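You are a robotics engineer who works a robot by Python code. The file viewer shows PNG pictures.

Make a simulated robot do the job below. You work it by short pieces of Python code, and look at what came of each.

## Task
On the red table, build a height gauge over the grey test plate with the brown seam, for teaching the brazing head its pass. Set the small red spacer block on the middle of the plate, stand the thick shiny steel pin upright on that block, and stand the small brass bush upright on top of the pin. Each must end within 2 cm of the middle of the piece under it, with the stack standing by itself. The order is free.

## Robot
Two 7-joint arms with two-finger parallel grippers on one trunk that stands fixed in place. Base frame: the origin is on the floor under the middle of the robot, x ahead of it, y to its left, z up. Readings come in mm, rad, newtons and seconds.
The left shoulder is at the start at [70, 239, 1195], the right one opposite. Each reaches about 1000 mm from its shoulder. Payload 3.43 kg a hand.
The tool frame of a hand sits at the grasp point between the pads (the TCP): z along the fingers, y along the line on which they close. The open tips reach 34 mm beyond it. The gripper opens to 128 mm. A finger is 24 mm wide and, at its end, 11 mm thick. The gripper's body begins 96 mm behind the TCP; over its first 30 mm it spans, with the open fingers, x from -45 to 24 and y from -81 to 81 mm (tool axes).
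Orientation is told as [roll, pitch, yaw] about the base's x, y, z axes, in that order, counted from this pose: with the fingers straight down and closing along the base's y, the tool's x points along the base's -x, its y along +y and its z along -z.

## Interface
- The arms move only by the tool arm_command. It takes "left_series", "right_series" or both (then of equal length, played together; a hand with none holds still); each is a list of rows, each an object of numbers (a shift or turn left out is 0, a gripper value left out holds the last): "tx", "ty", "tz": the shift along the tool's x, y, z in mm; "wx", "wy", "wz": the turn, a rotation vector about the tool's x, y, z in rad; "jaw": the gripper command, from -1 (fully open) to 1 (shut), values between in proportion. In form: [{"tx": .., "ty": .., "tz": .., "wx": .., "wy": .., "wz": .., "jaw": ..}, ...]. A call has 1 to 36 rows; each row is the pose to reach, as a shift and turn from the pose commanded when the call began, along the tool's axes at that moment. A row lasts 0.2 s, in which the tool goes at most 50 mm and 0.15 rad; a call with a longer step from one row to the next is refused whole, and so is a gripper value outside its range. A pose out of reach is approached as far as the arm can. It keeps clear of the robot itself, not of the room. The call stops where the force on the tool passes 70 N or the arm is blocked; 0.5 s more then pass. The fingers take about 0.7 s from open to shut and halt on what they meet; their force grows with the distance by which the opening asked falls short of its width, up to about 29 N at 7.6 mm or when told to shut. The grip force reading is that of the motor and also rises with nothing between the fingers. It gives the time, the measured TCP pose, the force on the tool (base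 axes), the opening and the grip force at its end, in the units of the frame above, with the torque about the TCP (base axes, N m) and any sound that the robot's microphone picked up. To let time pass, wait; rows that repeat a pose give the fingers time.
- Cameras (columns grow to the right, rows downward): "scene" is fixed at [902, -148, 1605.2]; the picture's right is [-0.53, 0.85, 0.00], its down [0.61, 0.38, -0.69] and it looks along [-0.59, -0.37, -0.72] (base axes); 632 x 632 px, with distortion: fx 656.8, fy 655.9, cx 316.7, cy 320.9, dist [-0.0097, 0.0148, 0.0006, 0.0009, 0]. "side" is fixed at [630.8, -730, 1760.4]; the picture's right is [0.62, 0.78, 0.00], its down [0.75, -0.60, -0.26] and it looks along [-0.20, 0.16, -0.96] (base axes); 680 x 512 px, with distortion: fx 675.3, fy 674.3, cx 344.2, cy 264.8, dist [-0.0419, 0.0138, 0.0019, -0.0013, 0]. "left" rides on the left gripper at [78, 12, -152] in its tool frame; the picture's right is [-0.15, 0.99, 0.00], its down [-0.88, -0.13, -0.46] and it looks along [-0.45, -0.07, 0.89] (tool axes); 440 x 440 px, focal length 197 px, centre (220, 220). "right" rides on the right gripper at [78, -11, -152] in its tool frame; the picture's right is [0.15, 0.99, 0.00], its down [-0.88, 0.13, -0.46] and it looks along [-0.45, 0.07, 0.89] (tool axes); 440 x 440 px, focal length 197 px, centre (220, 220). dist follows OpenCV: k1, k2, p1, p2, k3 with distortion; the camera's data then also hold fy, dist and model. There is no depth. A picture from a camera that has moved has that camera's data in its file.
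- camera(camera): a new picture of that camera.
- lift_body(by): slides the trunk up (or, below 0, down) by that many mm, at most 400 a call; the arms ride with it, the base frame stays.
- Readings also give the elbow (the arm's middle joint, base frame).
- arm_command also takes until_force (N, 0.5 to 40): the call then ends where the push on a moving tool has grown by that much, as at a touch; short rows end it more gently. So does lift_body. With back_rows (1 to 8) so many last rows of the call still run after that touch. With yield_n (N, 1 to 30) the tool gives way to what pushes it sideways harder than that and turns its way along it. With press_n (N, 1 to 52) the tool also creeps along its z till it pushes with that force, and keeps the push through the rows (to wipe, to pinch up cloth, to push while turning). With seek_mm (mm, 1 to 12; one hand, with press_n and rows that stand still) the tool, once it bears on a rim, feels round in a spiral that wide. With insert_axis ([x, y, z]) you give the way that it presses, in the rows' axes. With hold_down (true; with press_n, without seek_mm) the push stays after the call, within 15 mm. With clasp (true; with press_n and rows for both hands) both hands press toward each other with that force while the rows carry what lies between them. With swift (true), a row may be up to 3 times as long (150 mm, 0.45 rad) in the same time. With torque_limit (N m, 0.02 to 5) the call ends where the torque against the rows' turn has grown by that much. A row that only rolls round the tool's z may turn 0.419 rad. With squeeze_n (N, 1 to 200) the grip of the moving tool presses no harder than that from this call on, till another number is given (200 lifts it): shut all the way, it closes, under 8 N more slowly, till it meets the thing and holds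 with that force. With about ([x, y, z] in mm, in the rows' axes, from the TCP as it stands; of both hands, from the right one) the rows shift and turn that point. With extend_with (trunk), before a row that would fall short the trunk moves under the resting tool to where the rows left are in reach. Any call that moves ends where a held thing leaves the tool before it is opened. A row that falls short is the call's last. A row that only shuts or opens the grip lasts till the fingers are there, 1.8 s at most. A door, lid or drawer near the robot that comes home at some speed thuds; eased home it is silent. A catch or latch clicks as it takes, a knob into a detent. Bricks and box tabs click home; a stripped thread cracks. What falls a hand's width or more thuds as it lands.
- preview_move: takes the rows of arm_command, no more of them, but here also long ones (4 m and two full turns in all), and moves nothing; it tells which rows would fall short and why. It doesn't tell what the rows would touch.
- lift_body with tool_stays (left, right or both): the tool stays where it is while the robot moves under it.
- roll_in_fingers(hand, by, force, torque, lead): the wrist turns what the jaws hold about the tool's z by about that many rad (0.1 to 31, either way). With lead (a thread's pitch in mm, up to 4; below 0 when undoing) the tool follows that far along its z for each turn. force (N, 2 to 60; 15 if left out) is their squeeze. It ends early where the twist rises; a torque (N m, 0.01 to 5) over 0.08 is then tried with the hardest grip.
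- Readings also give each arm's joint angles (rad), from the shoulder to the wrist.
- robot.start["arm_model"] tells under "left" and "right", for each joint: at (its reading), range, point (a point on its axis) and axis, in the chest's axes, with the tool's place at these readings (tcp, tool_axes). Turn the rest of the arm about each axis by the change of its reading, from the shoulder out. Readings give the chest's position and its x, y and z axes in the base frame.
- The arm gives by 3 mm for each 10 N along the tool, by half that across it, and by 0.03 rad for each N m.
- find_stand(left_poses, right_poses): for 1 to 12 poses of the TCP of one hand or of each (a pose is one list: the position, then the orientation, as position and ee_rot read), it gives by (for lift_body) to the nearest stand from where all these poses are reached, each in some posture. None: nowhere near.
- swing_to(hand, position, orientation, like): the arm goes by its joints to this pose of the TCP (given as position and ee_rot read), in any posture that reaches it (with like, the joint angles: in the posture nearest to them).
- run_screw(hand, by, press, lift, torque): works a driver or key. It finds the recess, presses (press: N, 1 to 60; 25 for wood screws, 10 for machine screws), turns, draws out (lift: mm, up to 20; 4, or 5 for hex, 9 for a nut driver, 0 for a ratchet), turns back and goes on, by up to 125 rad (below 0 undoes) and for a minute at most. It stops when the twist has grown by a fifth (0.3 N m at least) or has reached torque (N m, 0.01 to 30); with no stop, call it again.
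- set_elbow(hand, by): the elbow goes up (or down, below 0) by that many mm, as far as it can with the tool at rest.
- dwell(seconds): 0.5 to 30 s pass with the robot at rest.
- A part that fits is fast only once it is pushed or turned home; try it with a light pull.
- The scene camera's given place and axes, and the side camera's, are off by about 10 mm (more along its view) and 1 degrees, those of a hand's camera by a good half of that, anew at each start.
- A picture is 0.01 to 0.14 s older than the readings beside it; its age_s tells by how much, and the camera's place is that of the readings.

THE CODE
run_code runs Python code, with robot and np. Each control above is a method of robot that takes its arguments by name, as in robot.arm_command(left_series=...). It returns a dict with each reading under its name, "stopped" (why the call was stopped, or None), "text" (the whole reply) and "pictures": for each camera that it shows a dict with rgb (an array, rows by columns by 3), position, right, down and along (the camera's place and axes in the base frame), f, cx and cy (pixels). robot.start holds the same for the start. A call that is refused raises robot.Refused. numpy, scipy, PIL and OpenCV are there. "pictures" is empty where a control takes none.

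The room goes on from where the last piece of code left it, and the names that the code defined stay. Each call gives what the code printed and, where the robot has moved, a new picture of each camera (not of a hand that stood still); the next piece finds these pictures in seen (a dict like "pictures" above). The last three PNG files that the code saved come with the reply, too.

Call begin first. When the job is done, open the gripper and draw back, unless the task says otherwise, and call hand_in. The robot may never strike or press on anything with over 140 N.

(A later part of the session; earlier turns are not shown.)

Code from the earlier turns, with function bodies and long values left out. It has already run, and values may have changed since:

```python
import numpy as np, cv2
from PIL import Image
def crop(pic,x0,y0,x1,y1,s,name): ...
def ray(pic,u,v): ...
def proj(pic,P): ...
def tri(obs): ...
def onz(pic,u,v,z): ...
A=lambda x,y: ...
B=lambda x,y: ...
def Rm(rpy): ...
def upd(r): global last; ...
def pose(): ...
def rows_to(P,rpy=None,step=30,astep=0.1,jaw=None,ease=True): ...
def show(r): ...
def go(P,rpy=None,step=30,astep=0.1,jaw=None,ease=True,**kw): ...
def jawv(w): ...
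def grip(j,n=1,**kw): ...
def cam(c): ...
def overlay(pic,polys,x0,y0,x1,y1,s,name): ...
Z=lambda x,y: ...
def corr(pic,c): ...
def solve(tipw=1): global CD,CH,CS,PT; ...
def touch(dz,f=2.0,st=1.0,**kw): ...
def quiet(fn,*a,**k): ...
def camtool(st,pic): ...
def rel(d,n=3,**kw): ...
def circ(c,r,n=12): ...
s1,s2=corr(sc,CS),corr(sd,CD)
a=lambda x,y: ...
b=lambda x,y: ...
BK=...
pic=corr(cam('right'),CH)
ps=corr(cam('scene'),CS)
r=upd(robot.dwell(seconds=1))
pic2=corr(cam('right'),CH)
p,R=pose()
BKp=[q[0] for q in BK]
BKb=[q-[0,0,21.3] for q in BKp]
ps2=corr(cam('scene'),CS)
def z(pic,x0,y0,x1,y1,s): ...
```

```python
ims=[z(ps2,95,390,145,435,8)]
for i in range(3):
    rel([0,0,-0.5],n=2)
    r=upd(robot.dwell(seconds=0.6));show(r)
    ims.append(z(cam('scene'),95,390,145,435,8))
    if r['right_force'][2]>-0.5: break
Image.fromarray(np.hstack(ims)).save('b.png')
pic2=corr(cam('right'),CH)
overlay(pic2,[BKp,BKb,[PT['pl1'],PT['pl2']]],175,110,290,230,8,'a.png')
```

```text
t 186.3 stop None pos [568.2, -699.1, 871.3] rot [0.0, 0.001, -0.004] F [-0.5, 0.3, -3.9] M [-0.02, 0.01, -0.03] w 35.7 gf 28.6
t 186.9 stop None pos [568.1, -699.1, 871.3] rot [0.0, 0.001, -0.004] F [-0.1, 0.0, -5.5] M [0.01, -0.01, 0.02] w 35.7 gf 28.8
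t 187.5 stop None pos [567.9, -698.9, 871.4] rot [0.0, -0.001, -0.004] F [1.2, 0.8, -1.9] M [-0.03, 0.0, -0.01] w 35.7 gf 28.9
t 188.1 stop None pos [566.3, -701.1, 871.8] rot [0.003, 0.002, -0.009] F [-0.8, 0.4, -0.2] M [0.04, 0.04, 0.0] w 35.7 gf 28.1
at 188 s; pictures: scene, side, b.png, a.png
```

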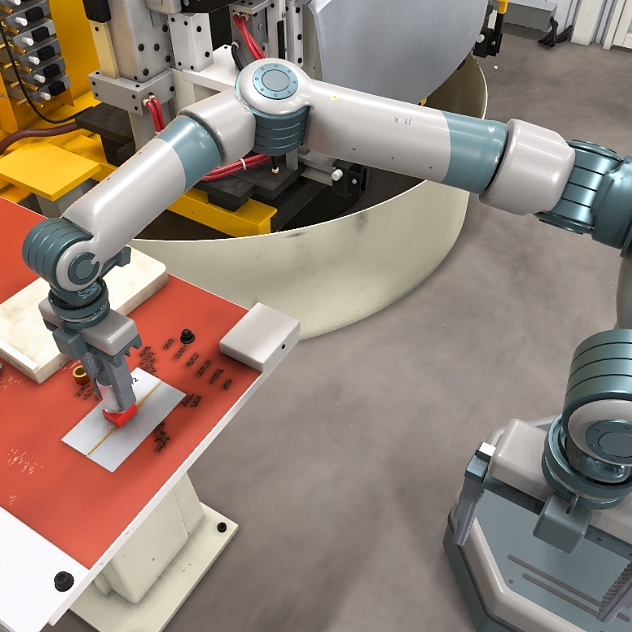

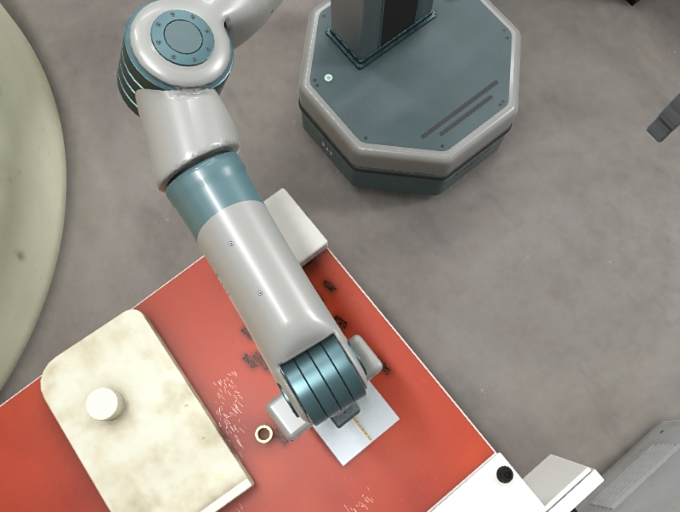

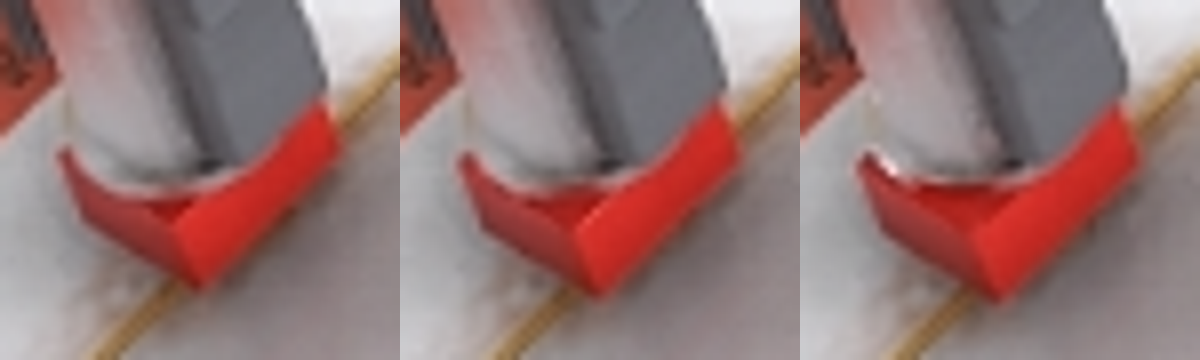

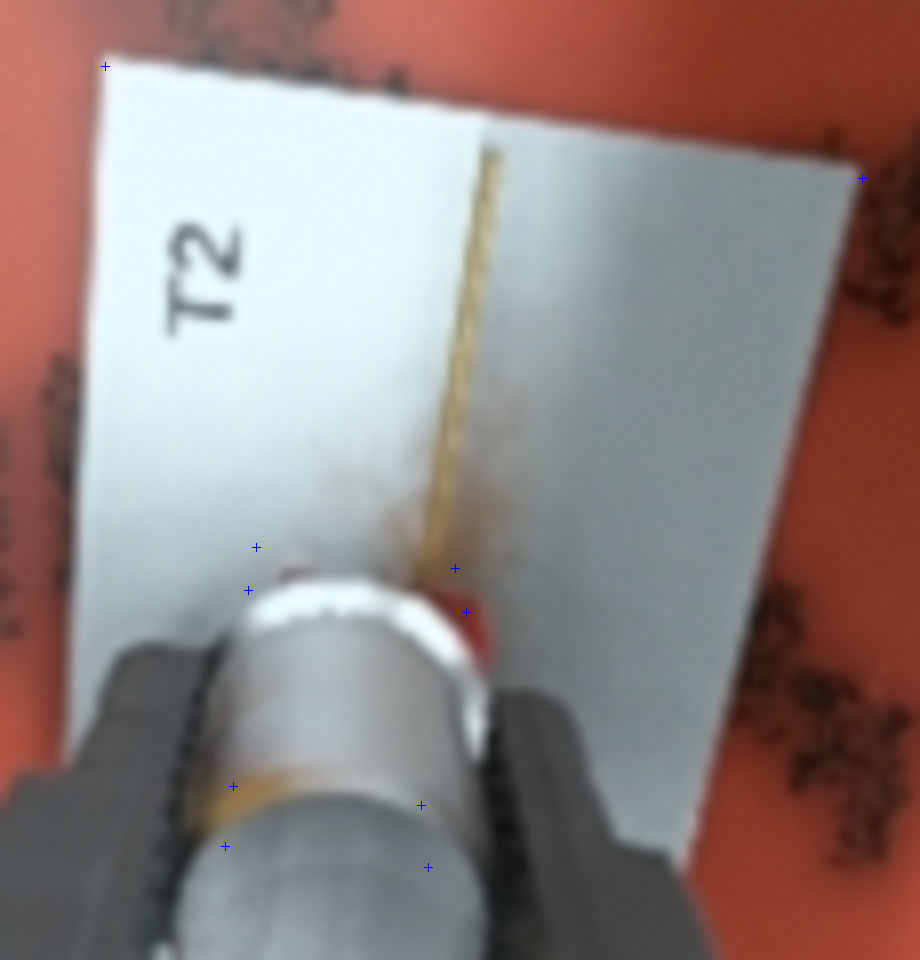

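```python
ims=[z(cam('scene'),95,390,145,435,8)]
for i in range(2):
    r=upd(robot.dwell(seconds=1.0));show(r)
    ims.append(z(cam('scene'),95,390,145,435,8))
Image.fromarray(np.hstack(ims)).save('b.png')
pic2=corr(cam('right'),CH)
overlay(pic2,[BKp,BKb,[PT['pl1'],PT['pl2']]],175,110,290,230,8,'a.png')
```

```text
t 189.2 stop None pos [566.3, -701.0, 871.7] rot [0.002, 0.003, -0.007] F [0.5, 0.4, -0.1] M [0.04, 0.08, 0.03] w 35.7 gf 28.9
t 190.4 stop None pos [566.3, -701.1, 871.8] rot [0.002, 0.003, -0.007] F [-0.7, 0.1, -2.6] M [-0.03, 0.0, -0.01] w 35.7 gf 28.6
at 191 s; pictures: scene, side, b.png, a.png
```

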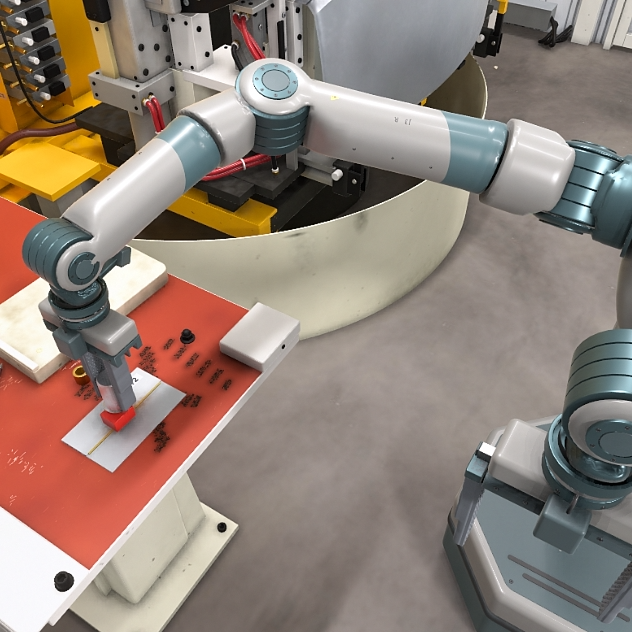

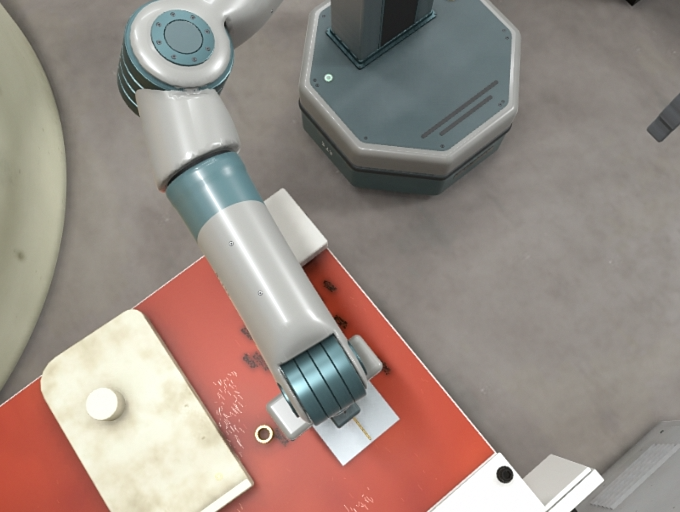

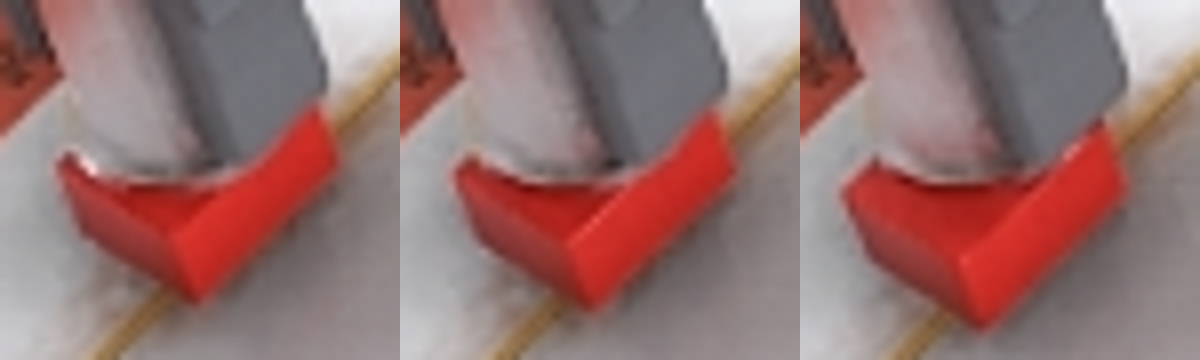

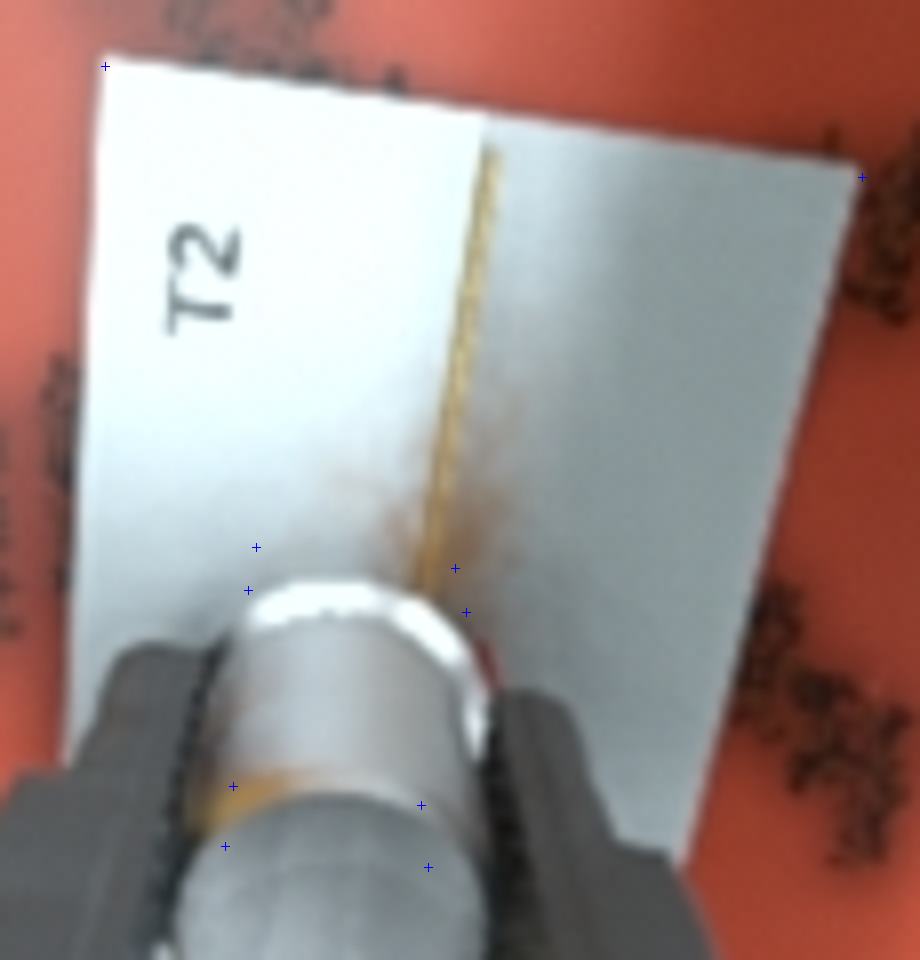

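```python
rel([0,0,25],n=3)
go([470,-650,940],[0,0,0],step=20)
ps3=cam('scene');pd3=cam('side')
crop(ps3,70,350,200,480,7,'a.png');crop(pd3,290,360,370,440,10,'b.png')
```

```text
t 194.3 stop None pos [567.4, -699.2, 895.8] rot [0.002, 0.003, -0.007] F [0.0, -0.7, -5.3] M [-0.02, 0.02, -0.03] w 35.7 gf 28.7
t 196.5 stop None pos [470.1, -651.3, 939.5] rot [0.001, -0.002, 0.002] F [-0.3, 0.2, -4.2] M [-0.02, -0.02, -0.02] w 35.7 gf 28.6
at 197 s; pictures: scene, right, side, a.png, b.png
```

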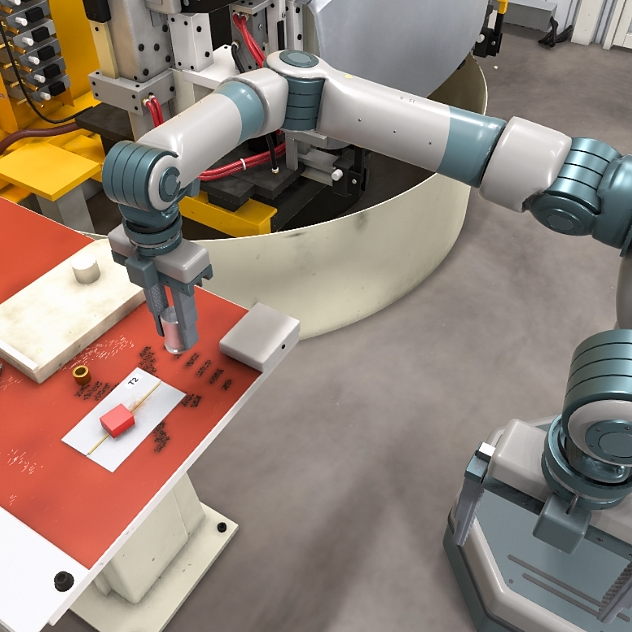

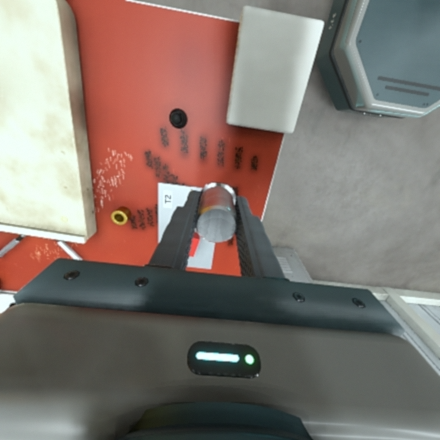

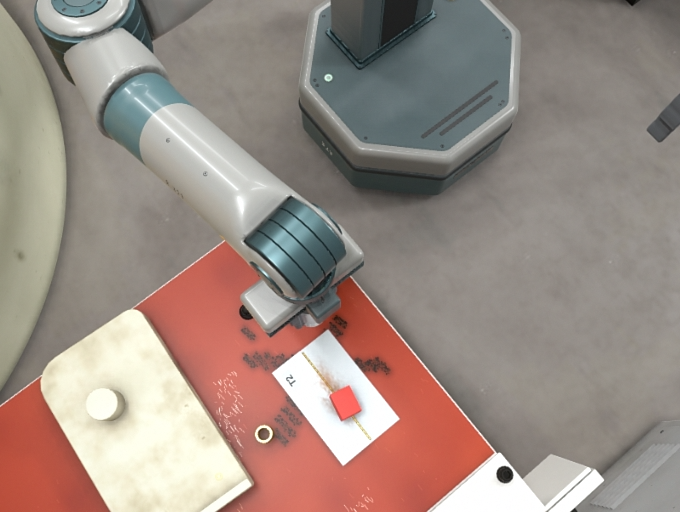

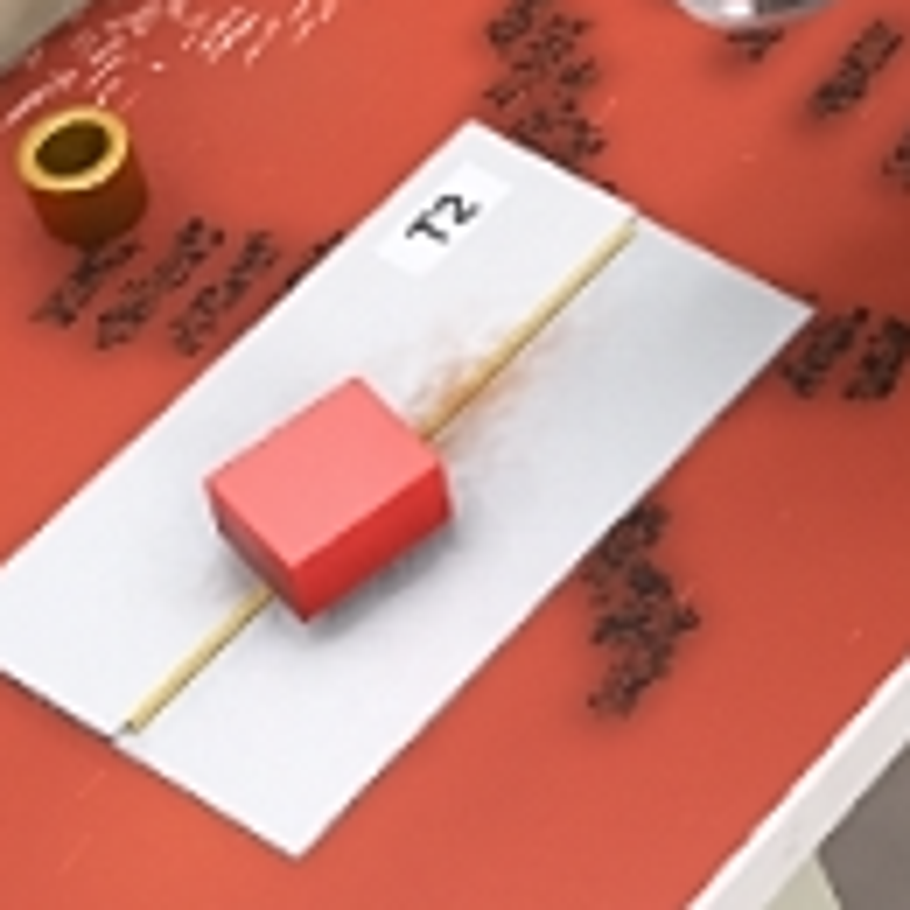

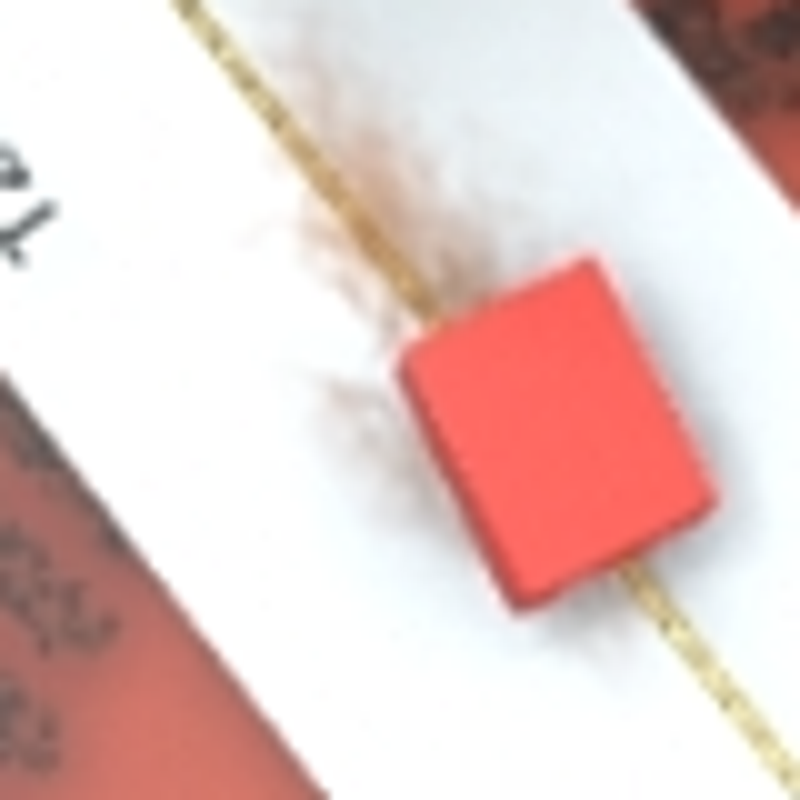

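```python
BK2=[tri([a(*u),b(*v)]) for u,v in (((356,376),(402,352)),((441,459),(592,252)),((293,567),(720,497)),((204,483),(527,602)))]
print(BK2);bk2=np.mean([q[0] for q in BK2],0);print(bk2)
go([337.5,-608,935],[0,0,0],step=20)
go([337.5,-608,880],[0,0,0],step=10)
r=touch(14,f=4,st=0.5)
for i in range(2):
    r=upd(robot.dwell(seconds=0.6));show(r)
r=upd(robot.arm_command(right_series=[{'jaw':jawv(w)} for w in (39,42,46,52,60,60)]));show(r)
rel([0,0,70],n=8)
crop(cam('scene'),210,260,310,380,8,'a.png')
```

```text
[(array([ 566. , -695.7,  825.7]), [0.4, 0.4]), (array([ 571.4, -667.4,  823.8]), [0.5, 0.5]), (array([ 607.3, -674.1,  824.3]), [0.3, 0.3]), (array([ 602.3, -703. ,  825.8]), [0.5, 0.5])]
[ 586.75 -685.05  824.9 ]
t 202.9 stop None pos [336.7, -606.7, 937.3] rot [0.001, -0.002, 0.002] F [0.6, -0.8, -4.6] M [0.01, 0.0, 0.0] w 35.7 gf 29.1
t 205.3 stop None pos [337.5, -609.5, 878.0] rot [0.001, -0.002, 0.002] F [-0.7, 0.3, -4.7] M [0.0, 0.0, 0.0] w 35.7 gf 28.5
t 209.6 stop stopped in row 19 (right hand): the force on the tool changed by as much as was asked; the commanded pose now lies on the row's line, as far along as the tool got pos [337.7, -609.2, 873.1] rot [0.001, 0.0, 0.002] F [0.5, -0.4, -3.3] M [-0.03, 0.0, -0.02] w 35.7 gf 28.4
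t 210.2 stop None pos [337.8, -609.2, 873.2] rot [0.001, -0.002, 0.002] F [0.1, 0.4, -4.6] M [-0.02, -0.01, -0.01] w 35.7 gf 28.7
t 210.8 stop None pos [337.7, -609.2, 873.2] rot [0.001, -0.002, 0.002] F [0.9, -0.2, -4.4] M [0.0, 0.04, 0.01] w 35.7 gf 28.0
t 212.2 stop None pos [337.2, -609.3, 872.8] rot [-0.002, 0.005, -0.005] F [-0.1, -1.6, 0.3] M [0.0, 0.0, 0.03] w 60.1 gf 0.1
t 214.2 stop None pos [336.7, -609.3, 940.5] rot [-0.002, 0.005, -0.004] F [0.6, -0.3, 0.3] M [0.0, -0.01, 0.0] w 60.1 gf 0.1
at 214 s; pictures: scene, right, side, a.png
```

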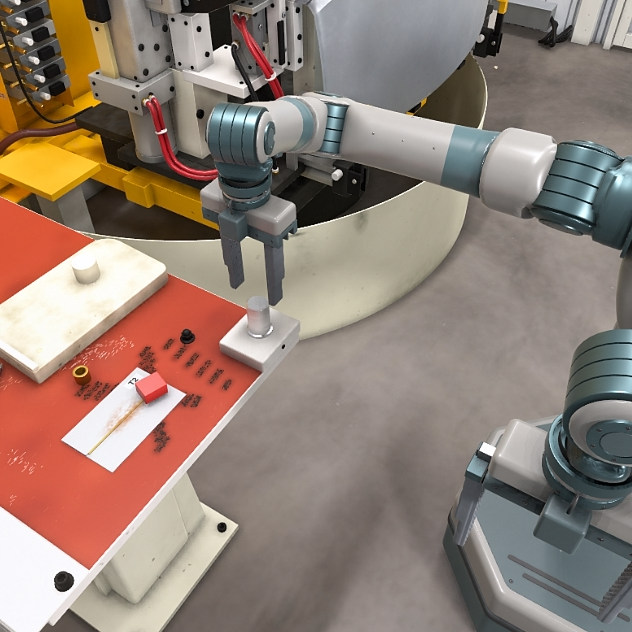

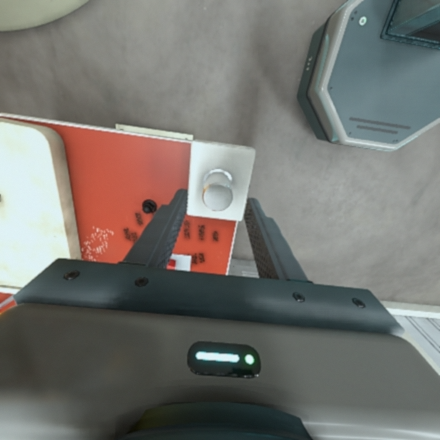

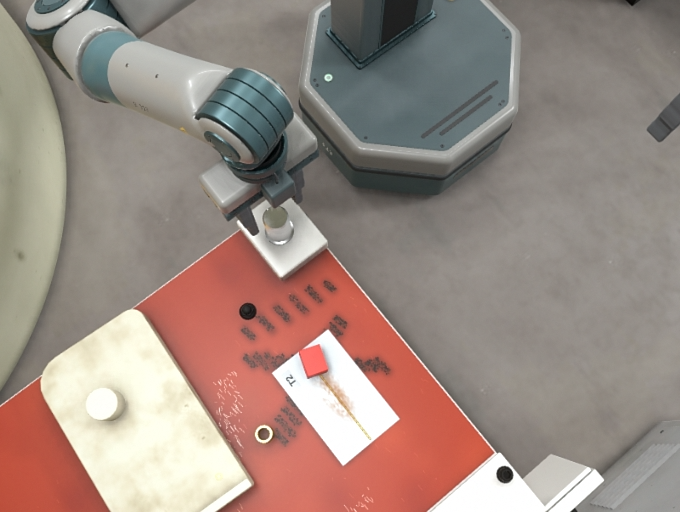

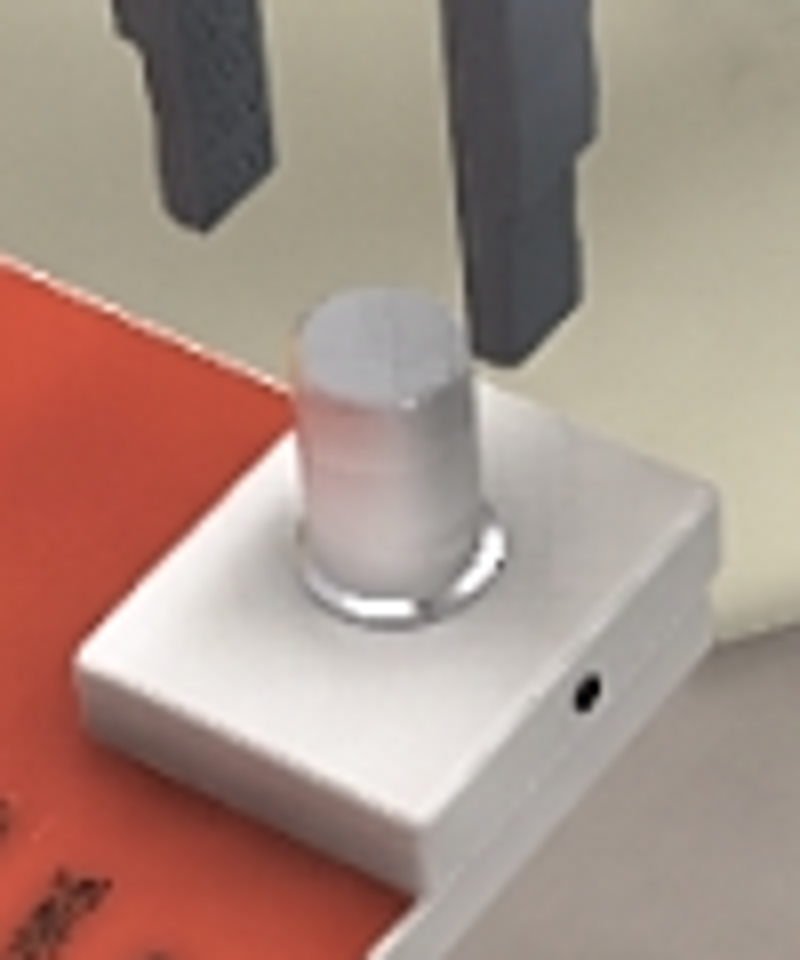

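```python
def redmask(pic,box):
    x0,y0,x1,y1=box
    return pic['rgb'][y0:y1,x0:x1]
ims=[z(cam('side'),280,330,350,400,6)]
go([420,-640,975],[0,0,0])
ims.append(z(cam('side'),280,330,350,400,6))
r=robot.dwell(seconds=1)
ims.append(z(cam('side'),280,330,350,400,6))
Image.fromarray(np.hstack(ims)).save('b.png')
crop(cam('scene'),90,340,220,470,7,'a.png')
```

```text
t 215.7 stop None pos [419.9, -639.9, 977.6] rot [0.001, -0.001, 0.003] F [1.1, -1.0, -0.2] M [0.01, 0.03, -0.01] w 60.1 gf 0.0
at 217 s; pictures: scene, right, side, b.png, a.png
```

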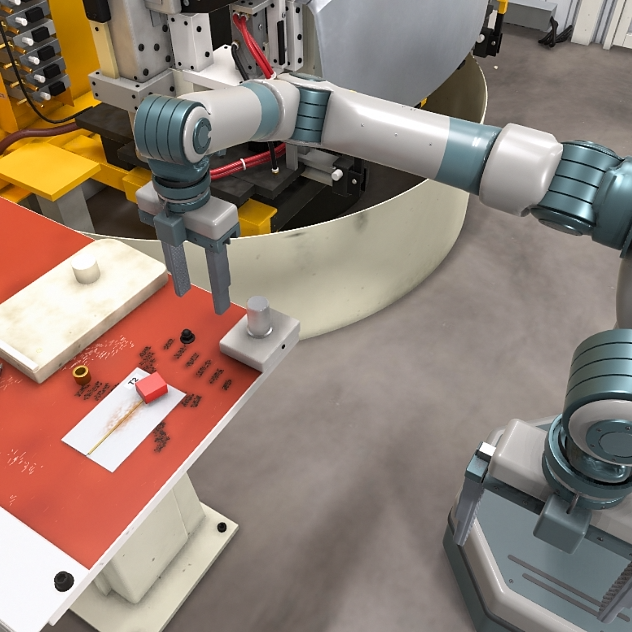

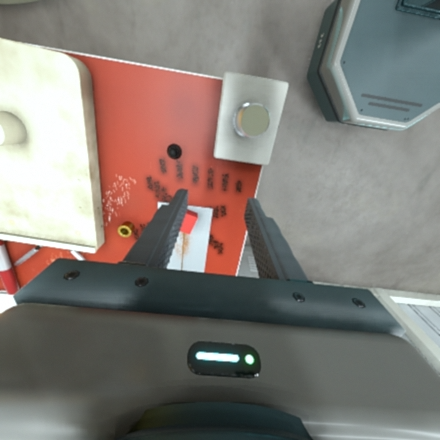

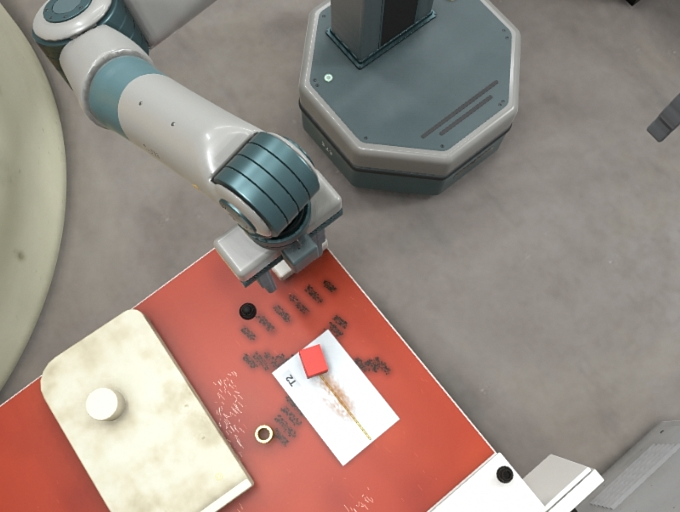

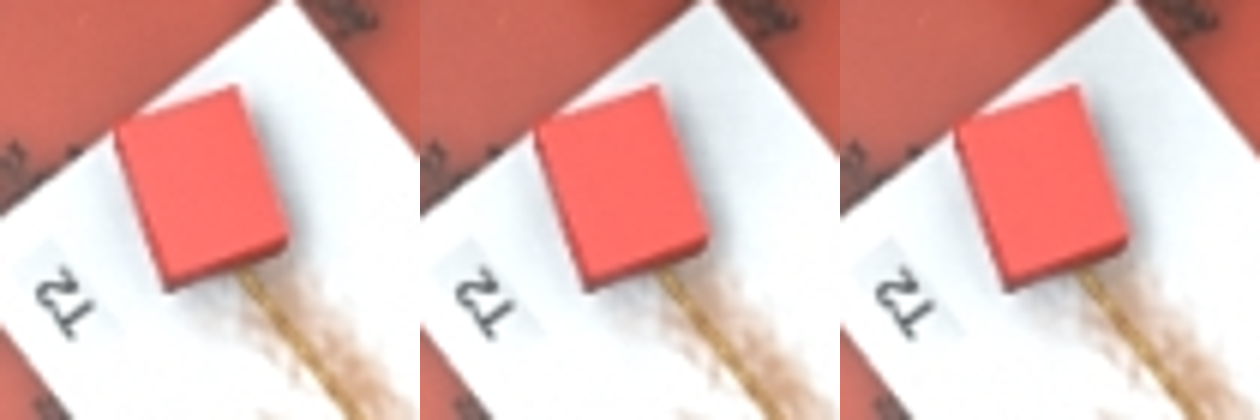

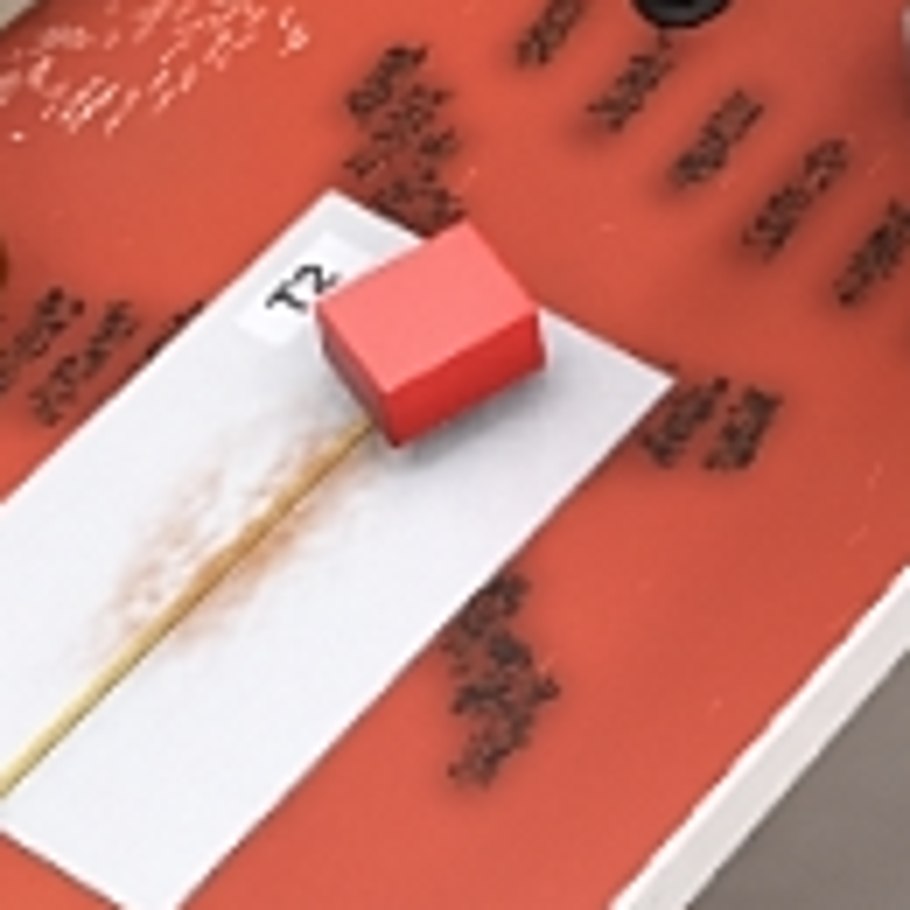

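```python
a2=lambda x,y:(s1,90+x/7-.5,340+y/7-.5); b2=lambda x,y:(s2,280+x/6-.5,330+y/6-.5)
BK3=[tri([a2(*u),b2(*v)]) for u,v in (((466,221),(118,123)),((539,308),(238,85)),((386,391),(290,234)),((314,303),(171,277)))]
print(BK3);bk3=np.mean([q[0] for q in BK3],0);print(bk3)
d=(BK3[2][0]-BK3[1][0])+(BK3[3][0]-BK3[0][0]);yaw3=np.arctan2(d[1],d[0]);print(yaw3)
# seam line from the last close hand picture (pic2, crop 175,110 x8)
h=lambda x,y,zz:onz(pic2,175+x/8-.5,110+y/8-.5,zz).round(1)
print('corners',h(103,55,804),h(862,167,802),'upper edge',h(486,116,804),'bead',h(484,150,803.5),h(502,152,803.5),h(492,150,803.5),h(428,575,803.5))
go([bk3[0],bk3[1]-1,900],[0,0,yaw3],jaw=jawv(56))
go([bk3[0],bk3[1]-1,868],[0,0,yaw3])
pic=corr(cam('right'),CH)
overlay(pic,[[q[0] for q in BK3]],160,140,290,280,7,'a.png')
```

```text
[(array([ 493.1, -691.4,  826.8]), [0.6, 0.6]), (array([ 502.2, -664.2,  824. ]), [0.1, 0.1]), (array([ 536.6, -676. ,  825.2]), [0.1, 0.1]), (array([ 528. , -703.1,  827.8]), [0.4, 0.4])]
[ 514.975 -683.675  825.95 ]
-0.3269363333208405
corners [ 489.2 -739.8  804. ] [ 488.4 -641.2  802. ] upper edge [ 489.3 -691.1  804. ] bead [ 493.2 -690.7  803.5] [ 493.1 -688.3  803.5] [ 493.1 -689.7  803.5] [ 549.5 -689.1  803.5]
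t 218.6 stop None pos [517.3, -682.9, 898.3] rot [-0.003, 0.001, -0.329] F [-0.6, -0.3, 0.5] M [0.01, 0.01, -0.02] w 56.0 gf 0.1
t 219.7 stop None pos [512.1, -684.8, 868.9] rot [0.004, 0.0, -0.329] F [0.6, 0.0, 0.4] M [-0.03, 0.02, 0.0] w 56.0 gf 0.1
at 220 s; pictures: scene, right, side, a.png
```

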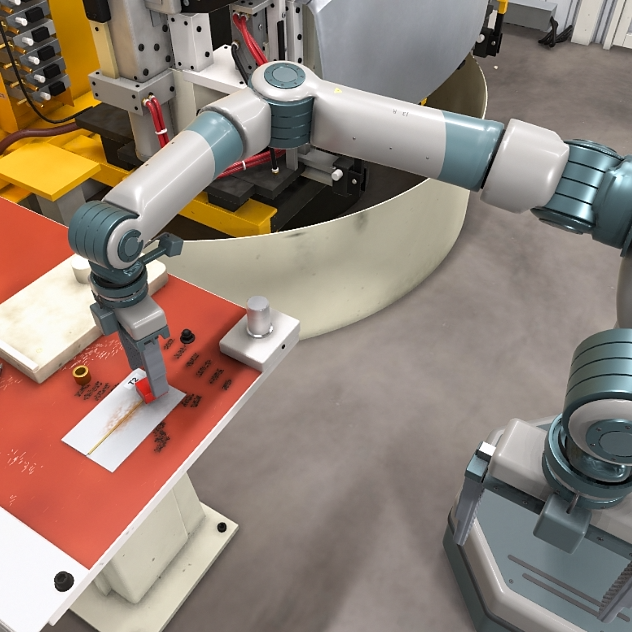

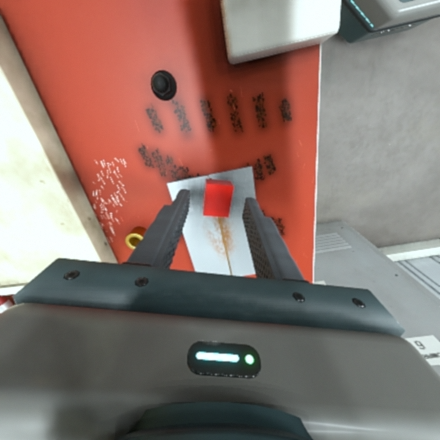

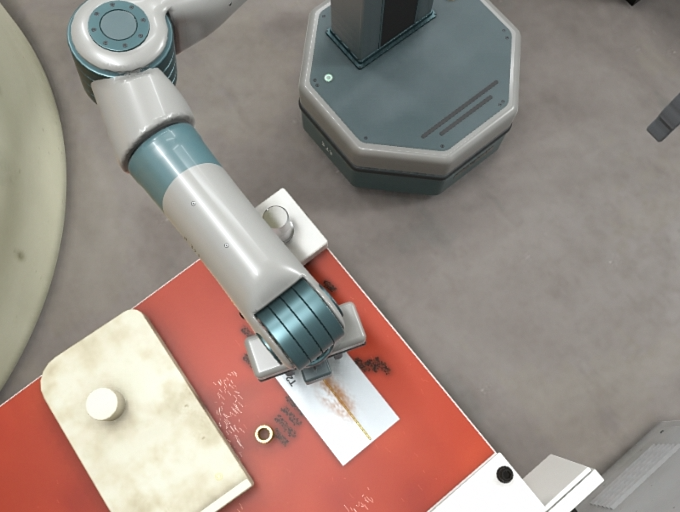

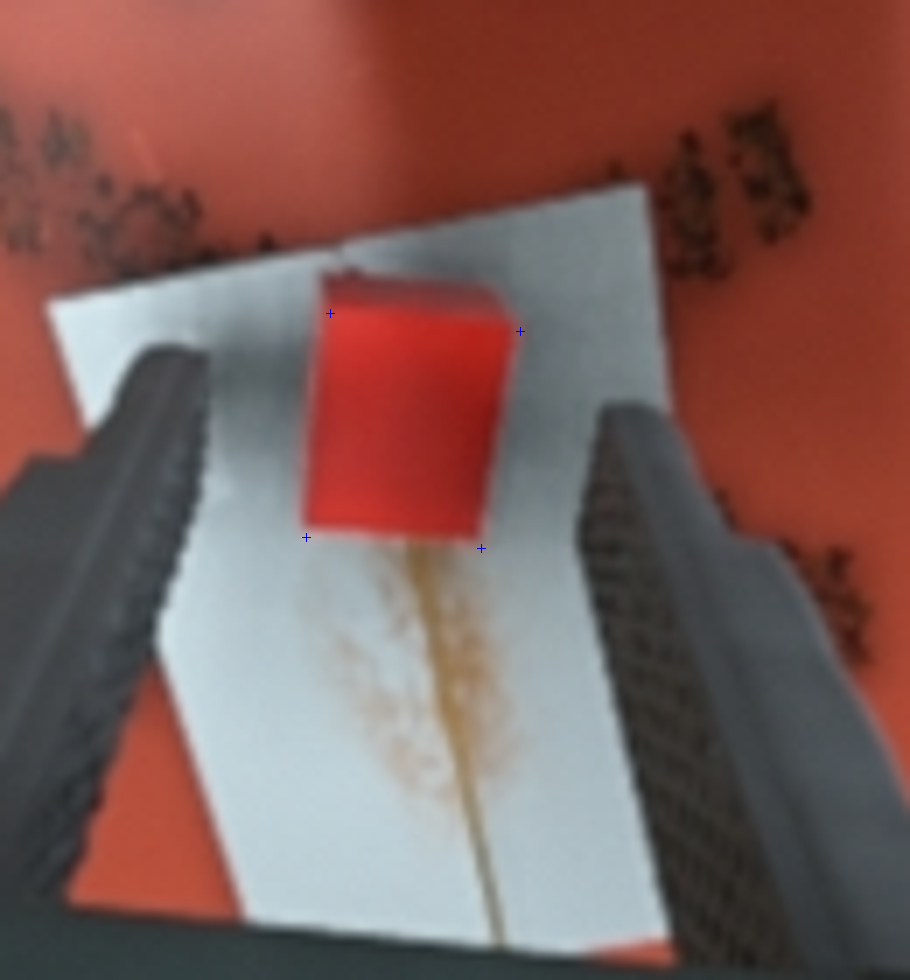

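```python
go([bk3[0]-0.5,bk3[1]-1.3,842.5],[0,0,yaw3],step=5,until_force=5)
grip(1,squeeze_n=15)
rel([0,0,25],n=5)
go([569,-705.5,866],[0,0,0.0],step=15)
go([569,-705.5,848],[0,0,0.0],step=8)
pic=corr(cam('right'),CH)
overlay(pic,[[PT[k] for k in('pl1','pl2')]],170,110,300,270,7,'a.png')
```

```text
t 221.6 stop None pos [516.3, -685.2, 842.1] rot [0.004, 0.0, -0.331] F [0.8, -0.2, -1.0] M [-0.02, -0.01, 0.03] w 56.0 gf 0.1
t 223.3 stop None pos [516.3, -685.3, 842.0] rot [0.001, 0.002, -0.323] F [0.1, 0.1, 1.1] M [0.01, 0.03, 0.03] w 30.0 gf 14.4
t 224.8 stop None pos [516.1, -687.6, 867.5] rot [0.001, 0.003, -0.323] F [-0.3, -0.1, -1.5] M [0.0, -0.01, 0.05] w 30.0 gf 13.8
t 226.7 stop None pos [569.8, -703.4, 867.4] rot [-0.011, -0.003, -0.002] F [-0.5, 0.5, -0.7] M [-0.04, 0.02, -0.01] w 30.0 gf 13.3
t 228.0 stop None pos [568.7, -706.3, 847.7] rot [0.005, -0.004, -0.003] F [0.3, 0.3, 0.2] M [0.0, -0.01, 0.0] w 30.0 gf 14.0
at 228 s; pictures: scene, right, side, a.png
```

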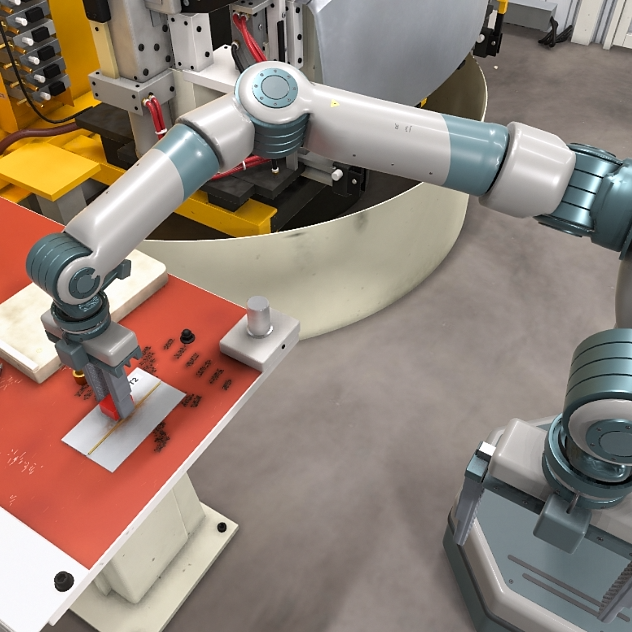

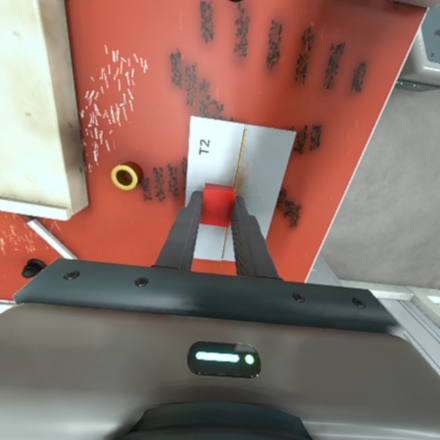

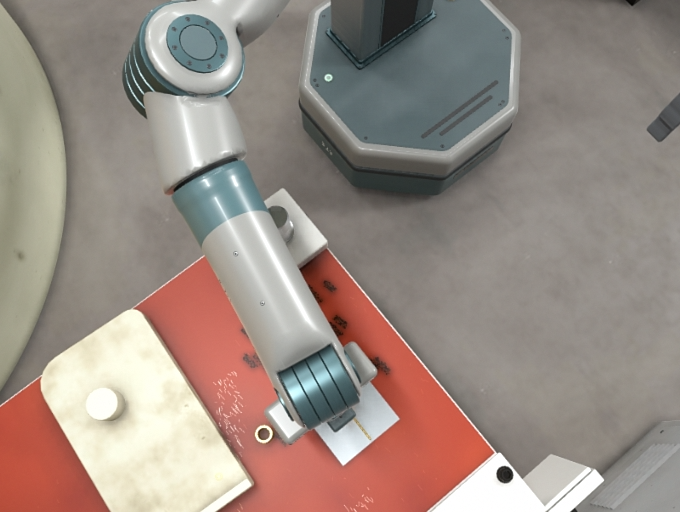

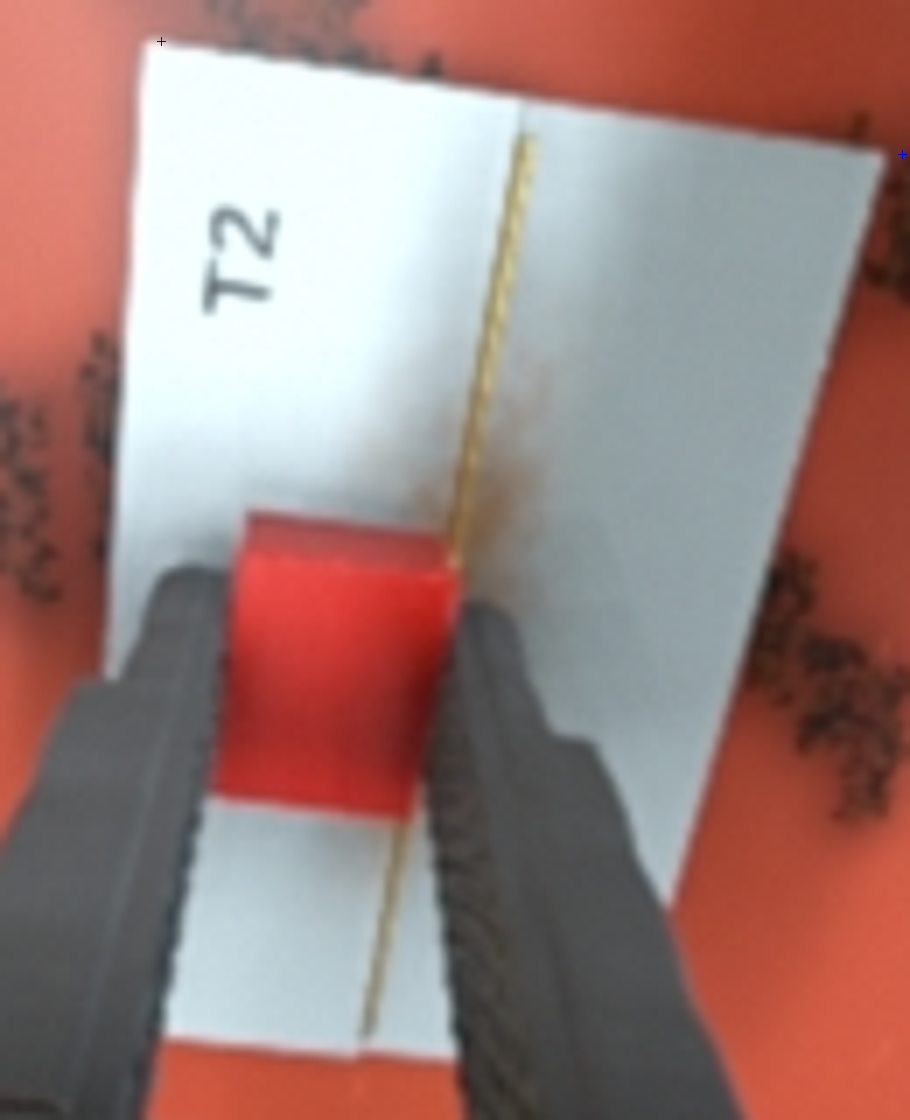

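```python
h=lambda x,y,zz:onz(pic,170+x/7-.5,110+y/7-.5,zz).round(1)
c1,c2=h(146,40,804),h(886,154,802)
print('corners',c1,c2,(c1+c2)/2,'edge',h(520,100,804),'bead',h(458,535,803.5),h(449,535,803.5),h(366,1035,803.5))
print('block bottom',h(246,511,809.5),h(444,535,809.5),'top',h(243,548,830.5),h(457,572,830.5),h(214,795,830.5),h(409,820,830.5))
```

```text
corners [ 490.5 -741.3  804. ] [ 489.9 -642.9  802. ] [ 490.2 -692.1  803. ] edge [ 490.5 -692.9  804. ] bead [ 549.2 -690.5  803.5] [ 549.4 -691.9  803.5] [ 643.6 -690.5  803.5]
block bottom [ 548.  -722.1  809.5] [ 547.6 -693.4  809.5] top [ 546.5 -721.6  830.5] [ 545.9 -693.5  830.5] [ 583.2 -721.8  830.5] [ 583.6 -693.8  830.5]
at 228 s; pictures: none, as the robot has not moved
```

```python
rel([4,0.3,0],n=3)
r=touch(10,f=2.5,st=0.5)
if r['stopped']:
    r=upd(robot.arm_command(right_series=[{'jaw':jawv(w)} for w in (34,38,43,48,55,55)]));show(r)
    rel([0,0,30],n=5)
    pa=corr(cam('right'),CH)
    upd(robot.dwell(seconds=3))
    pic=corr(cam('right'),CH)
    print(np.abs(pa['rgb'].astype(int)-pic['rgb'])[150:230,190:250].mean())
    overlay(pic,[[PT[k] for k in('pl1','pl2','pl3','pl4')]],170,110,300,270,7,'a.png')
```

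```text
t 229.0 stop None pos [570.9, -706.9, 847.1] rot [0.007, -0.003, -0.003] F [0.0, 0.6, 0.5] M [-0.01, 0.0, 0.0] w 30.0 gf 13.7
t 231.7 stop stopped in row 11 (right hand): the force on the tool changed by as much as was asked; the commanded pose now lies on the row's line, as far along as the tool got pos [570.9, -706.3, 842.9] rot [0.007, -0.003, -0.003] F [0.4, 0.0, -0.3] M [0.01, 0.0, 0.0] w 29.9 gf 13.5
t 234.4 stop None pos [571.1, -706.4, 842.6] rot [0.01, -0.001, -0.001] F [0.2, 0.3, 0.4] M [0.03, -0.01, -0.02] w 55.4 gf 0.2
t 235.8 stop None pos [573.1, -706.2, 873.1] rot [0.01, -0.001, -0.001] F [0.4, -0.1, 0.9] M [-0.02, 0.01, -0.01] w 55.4 gf 0.1
13.344722222222222
at 239 s; pictures: scene, right, side, a.png
```

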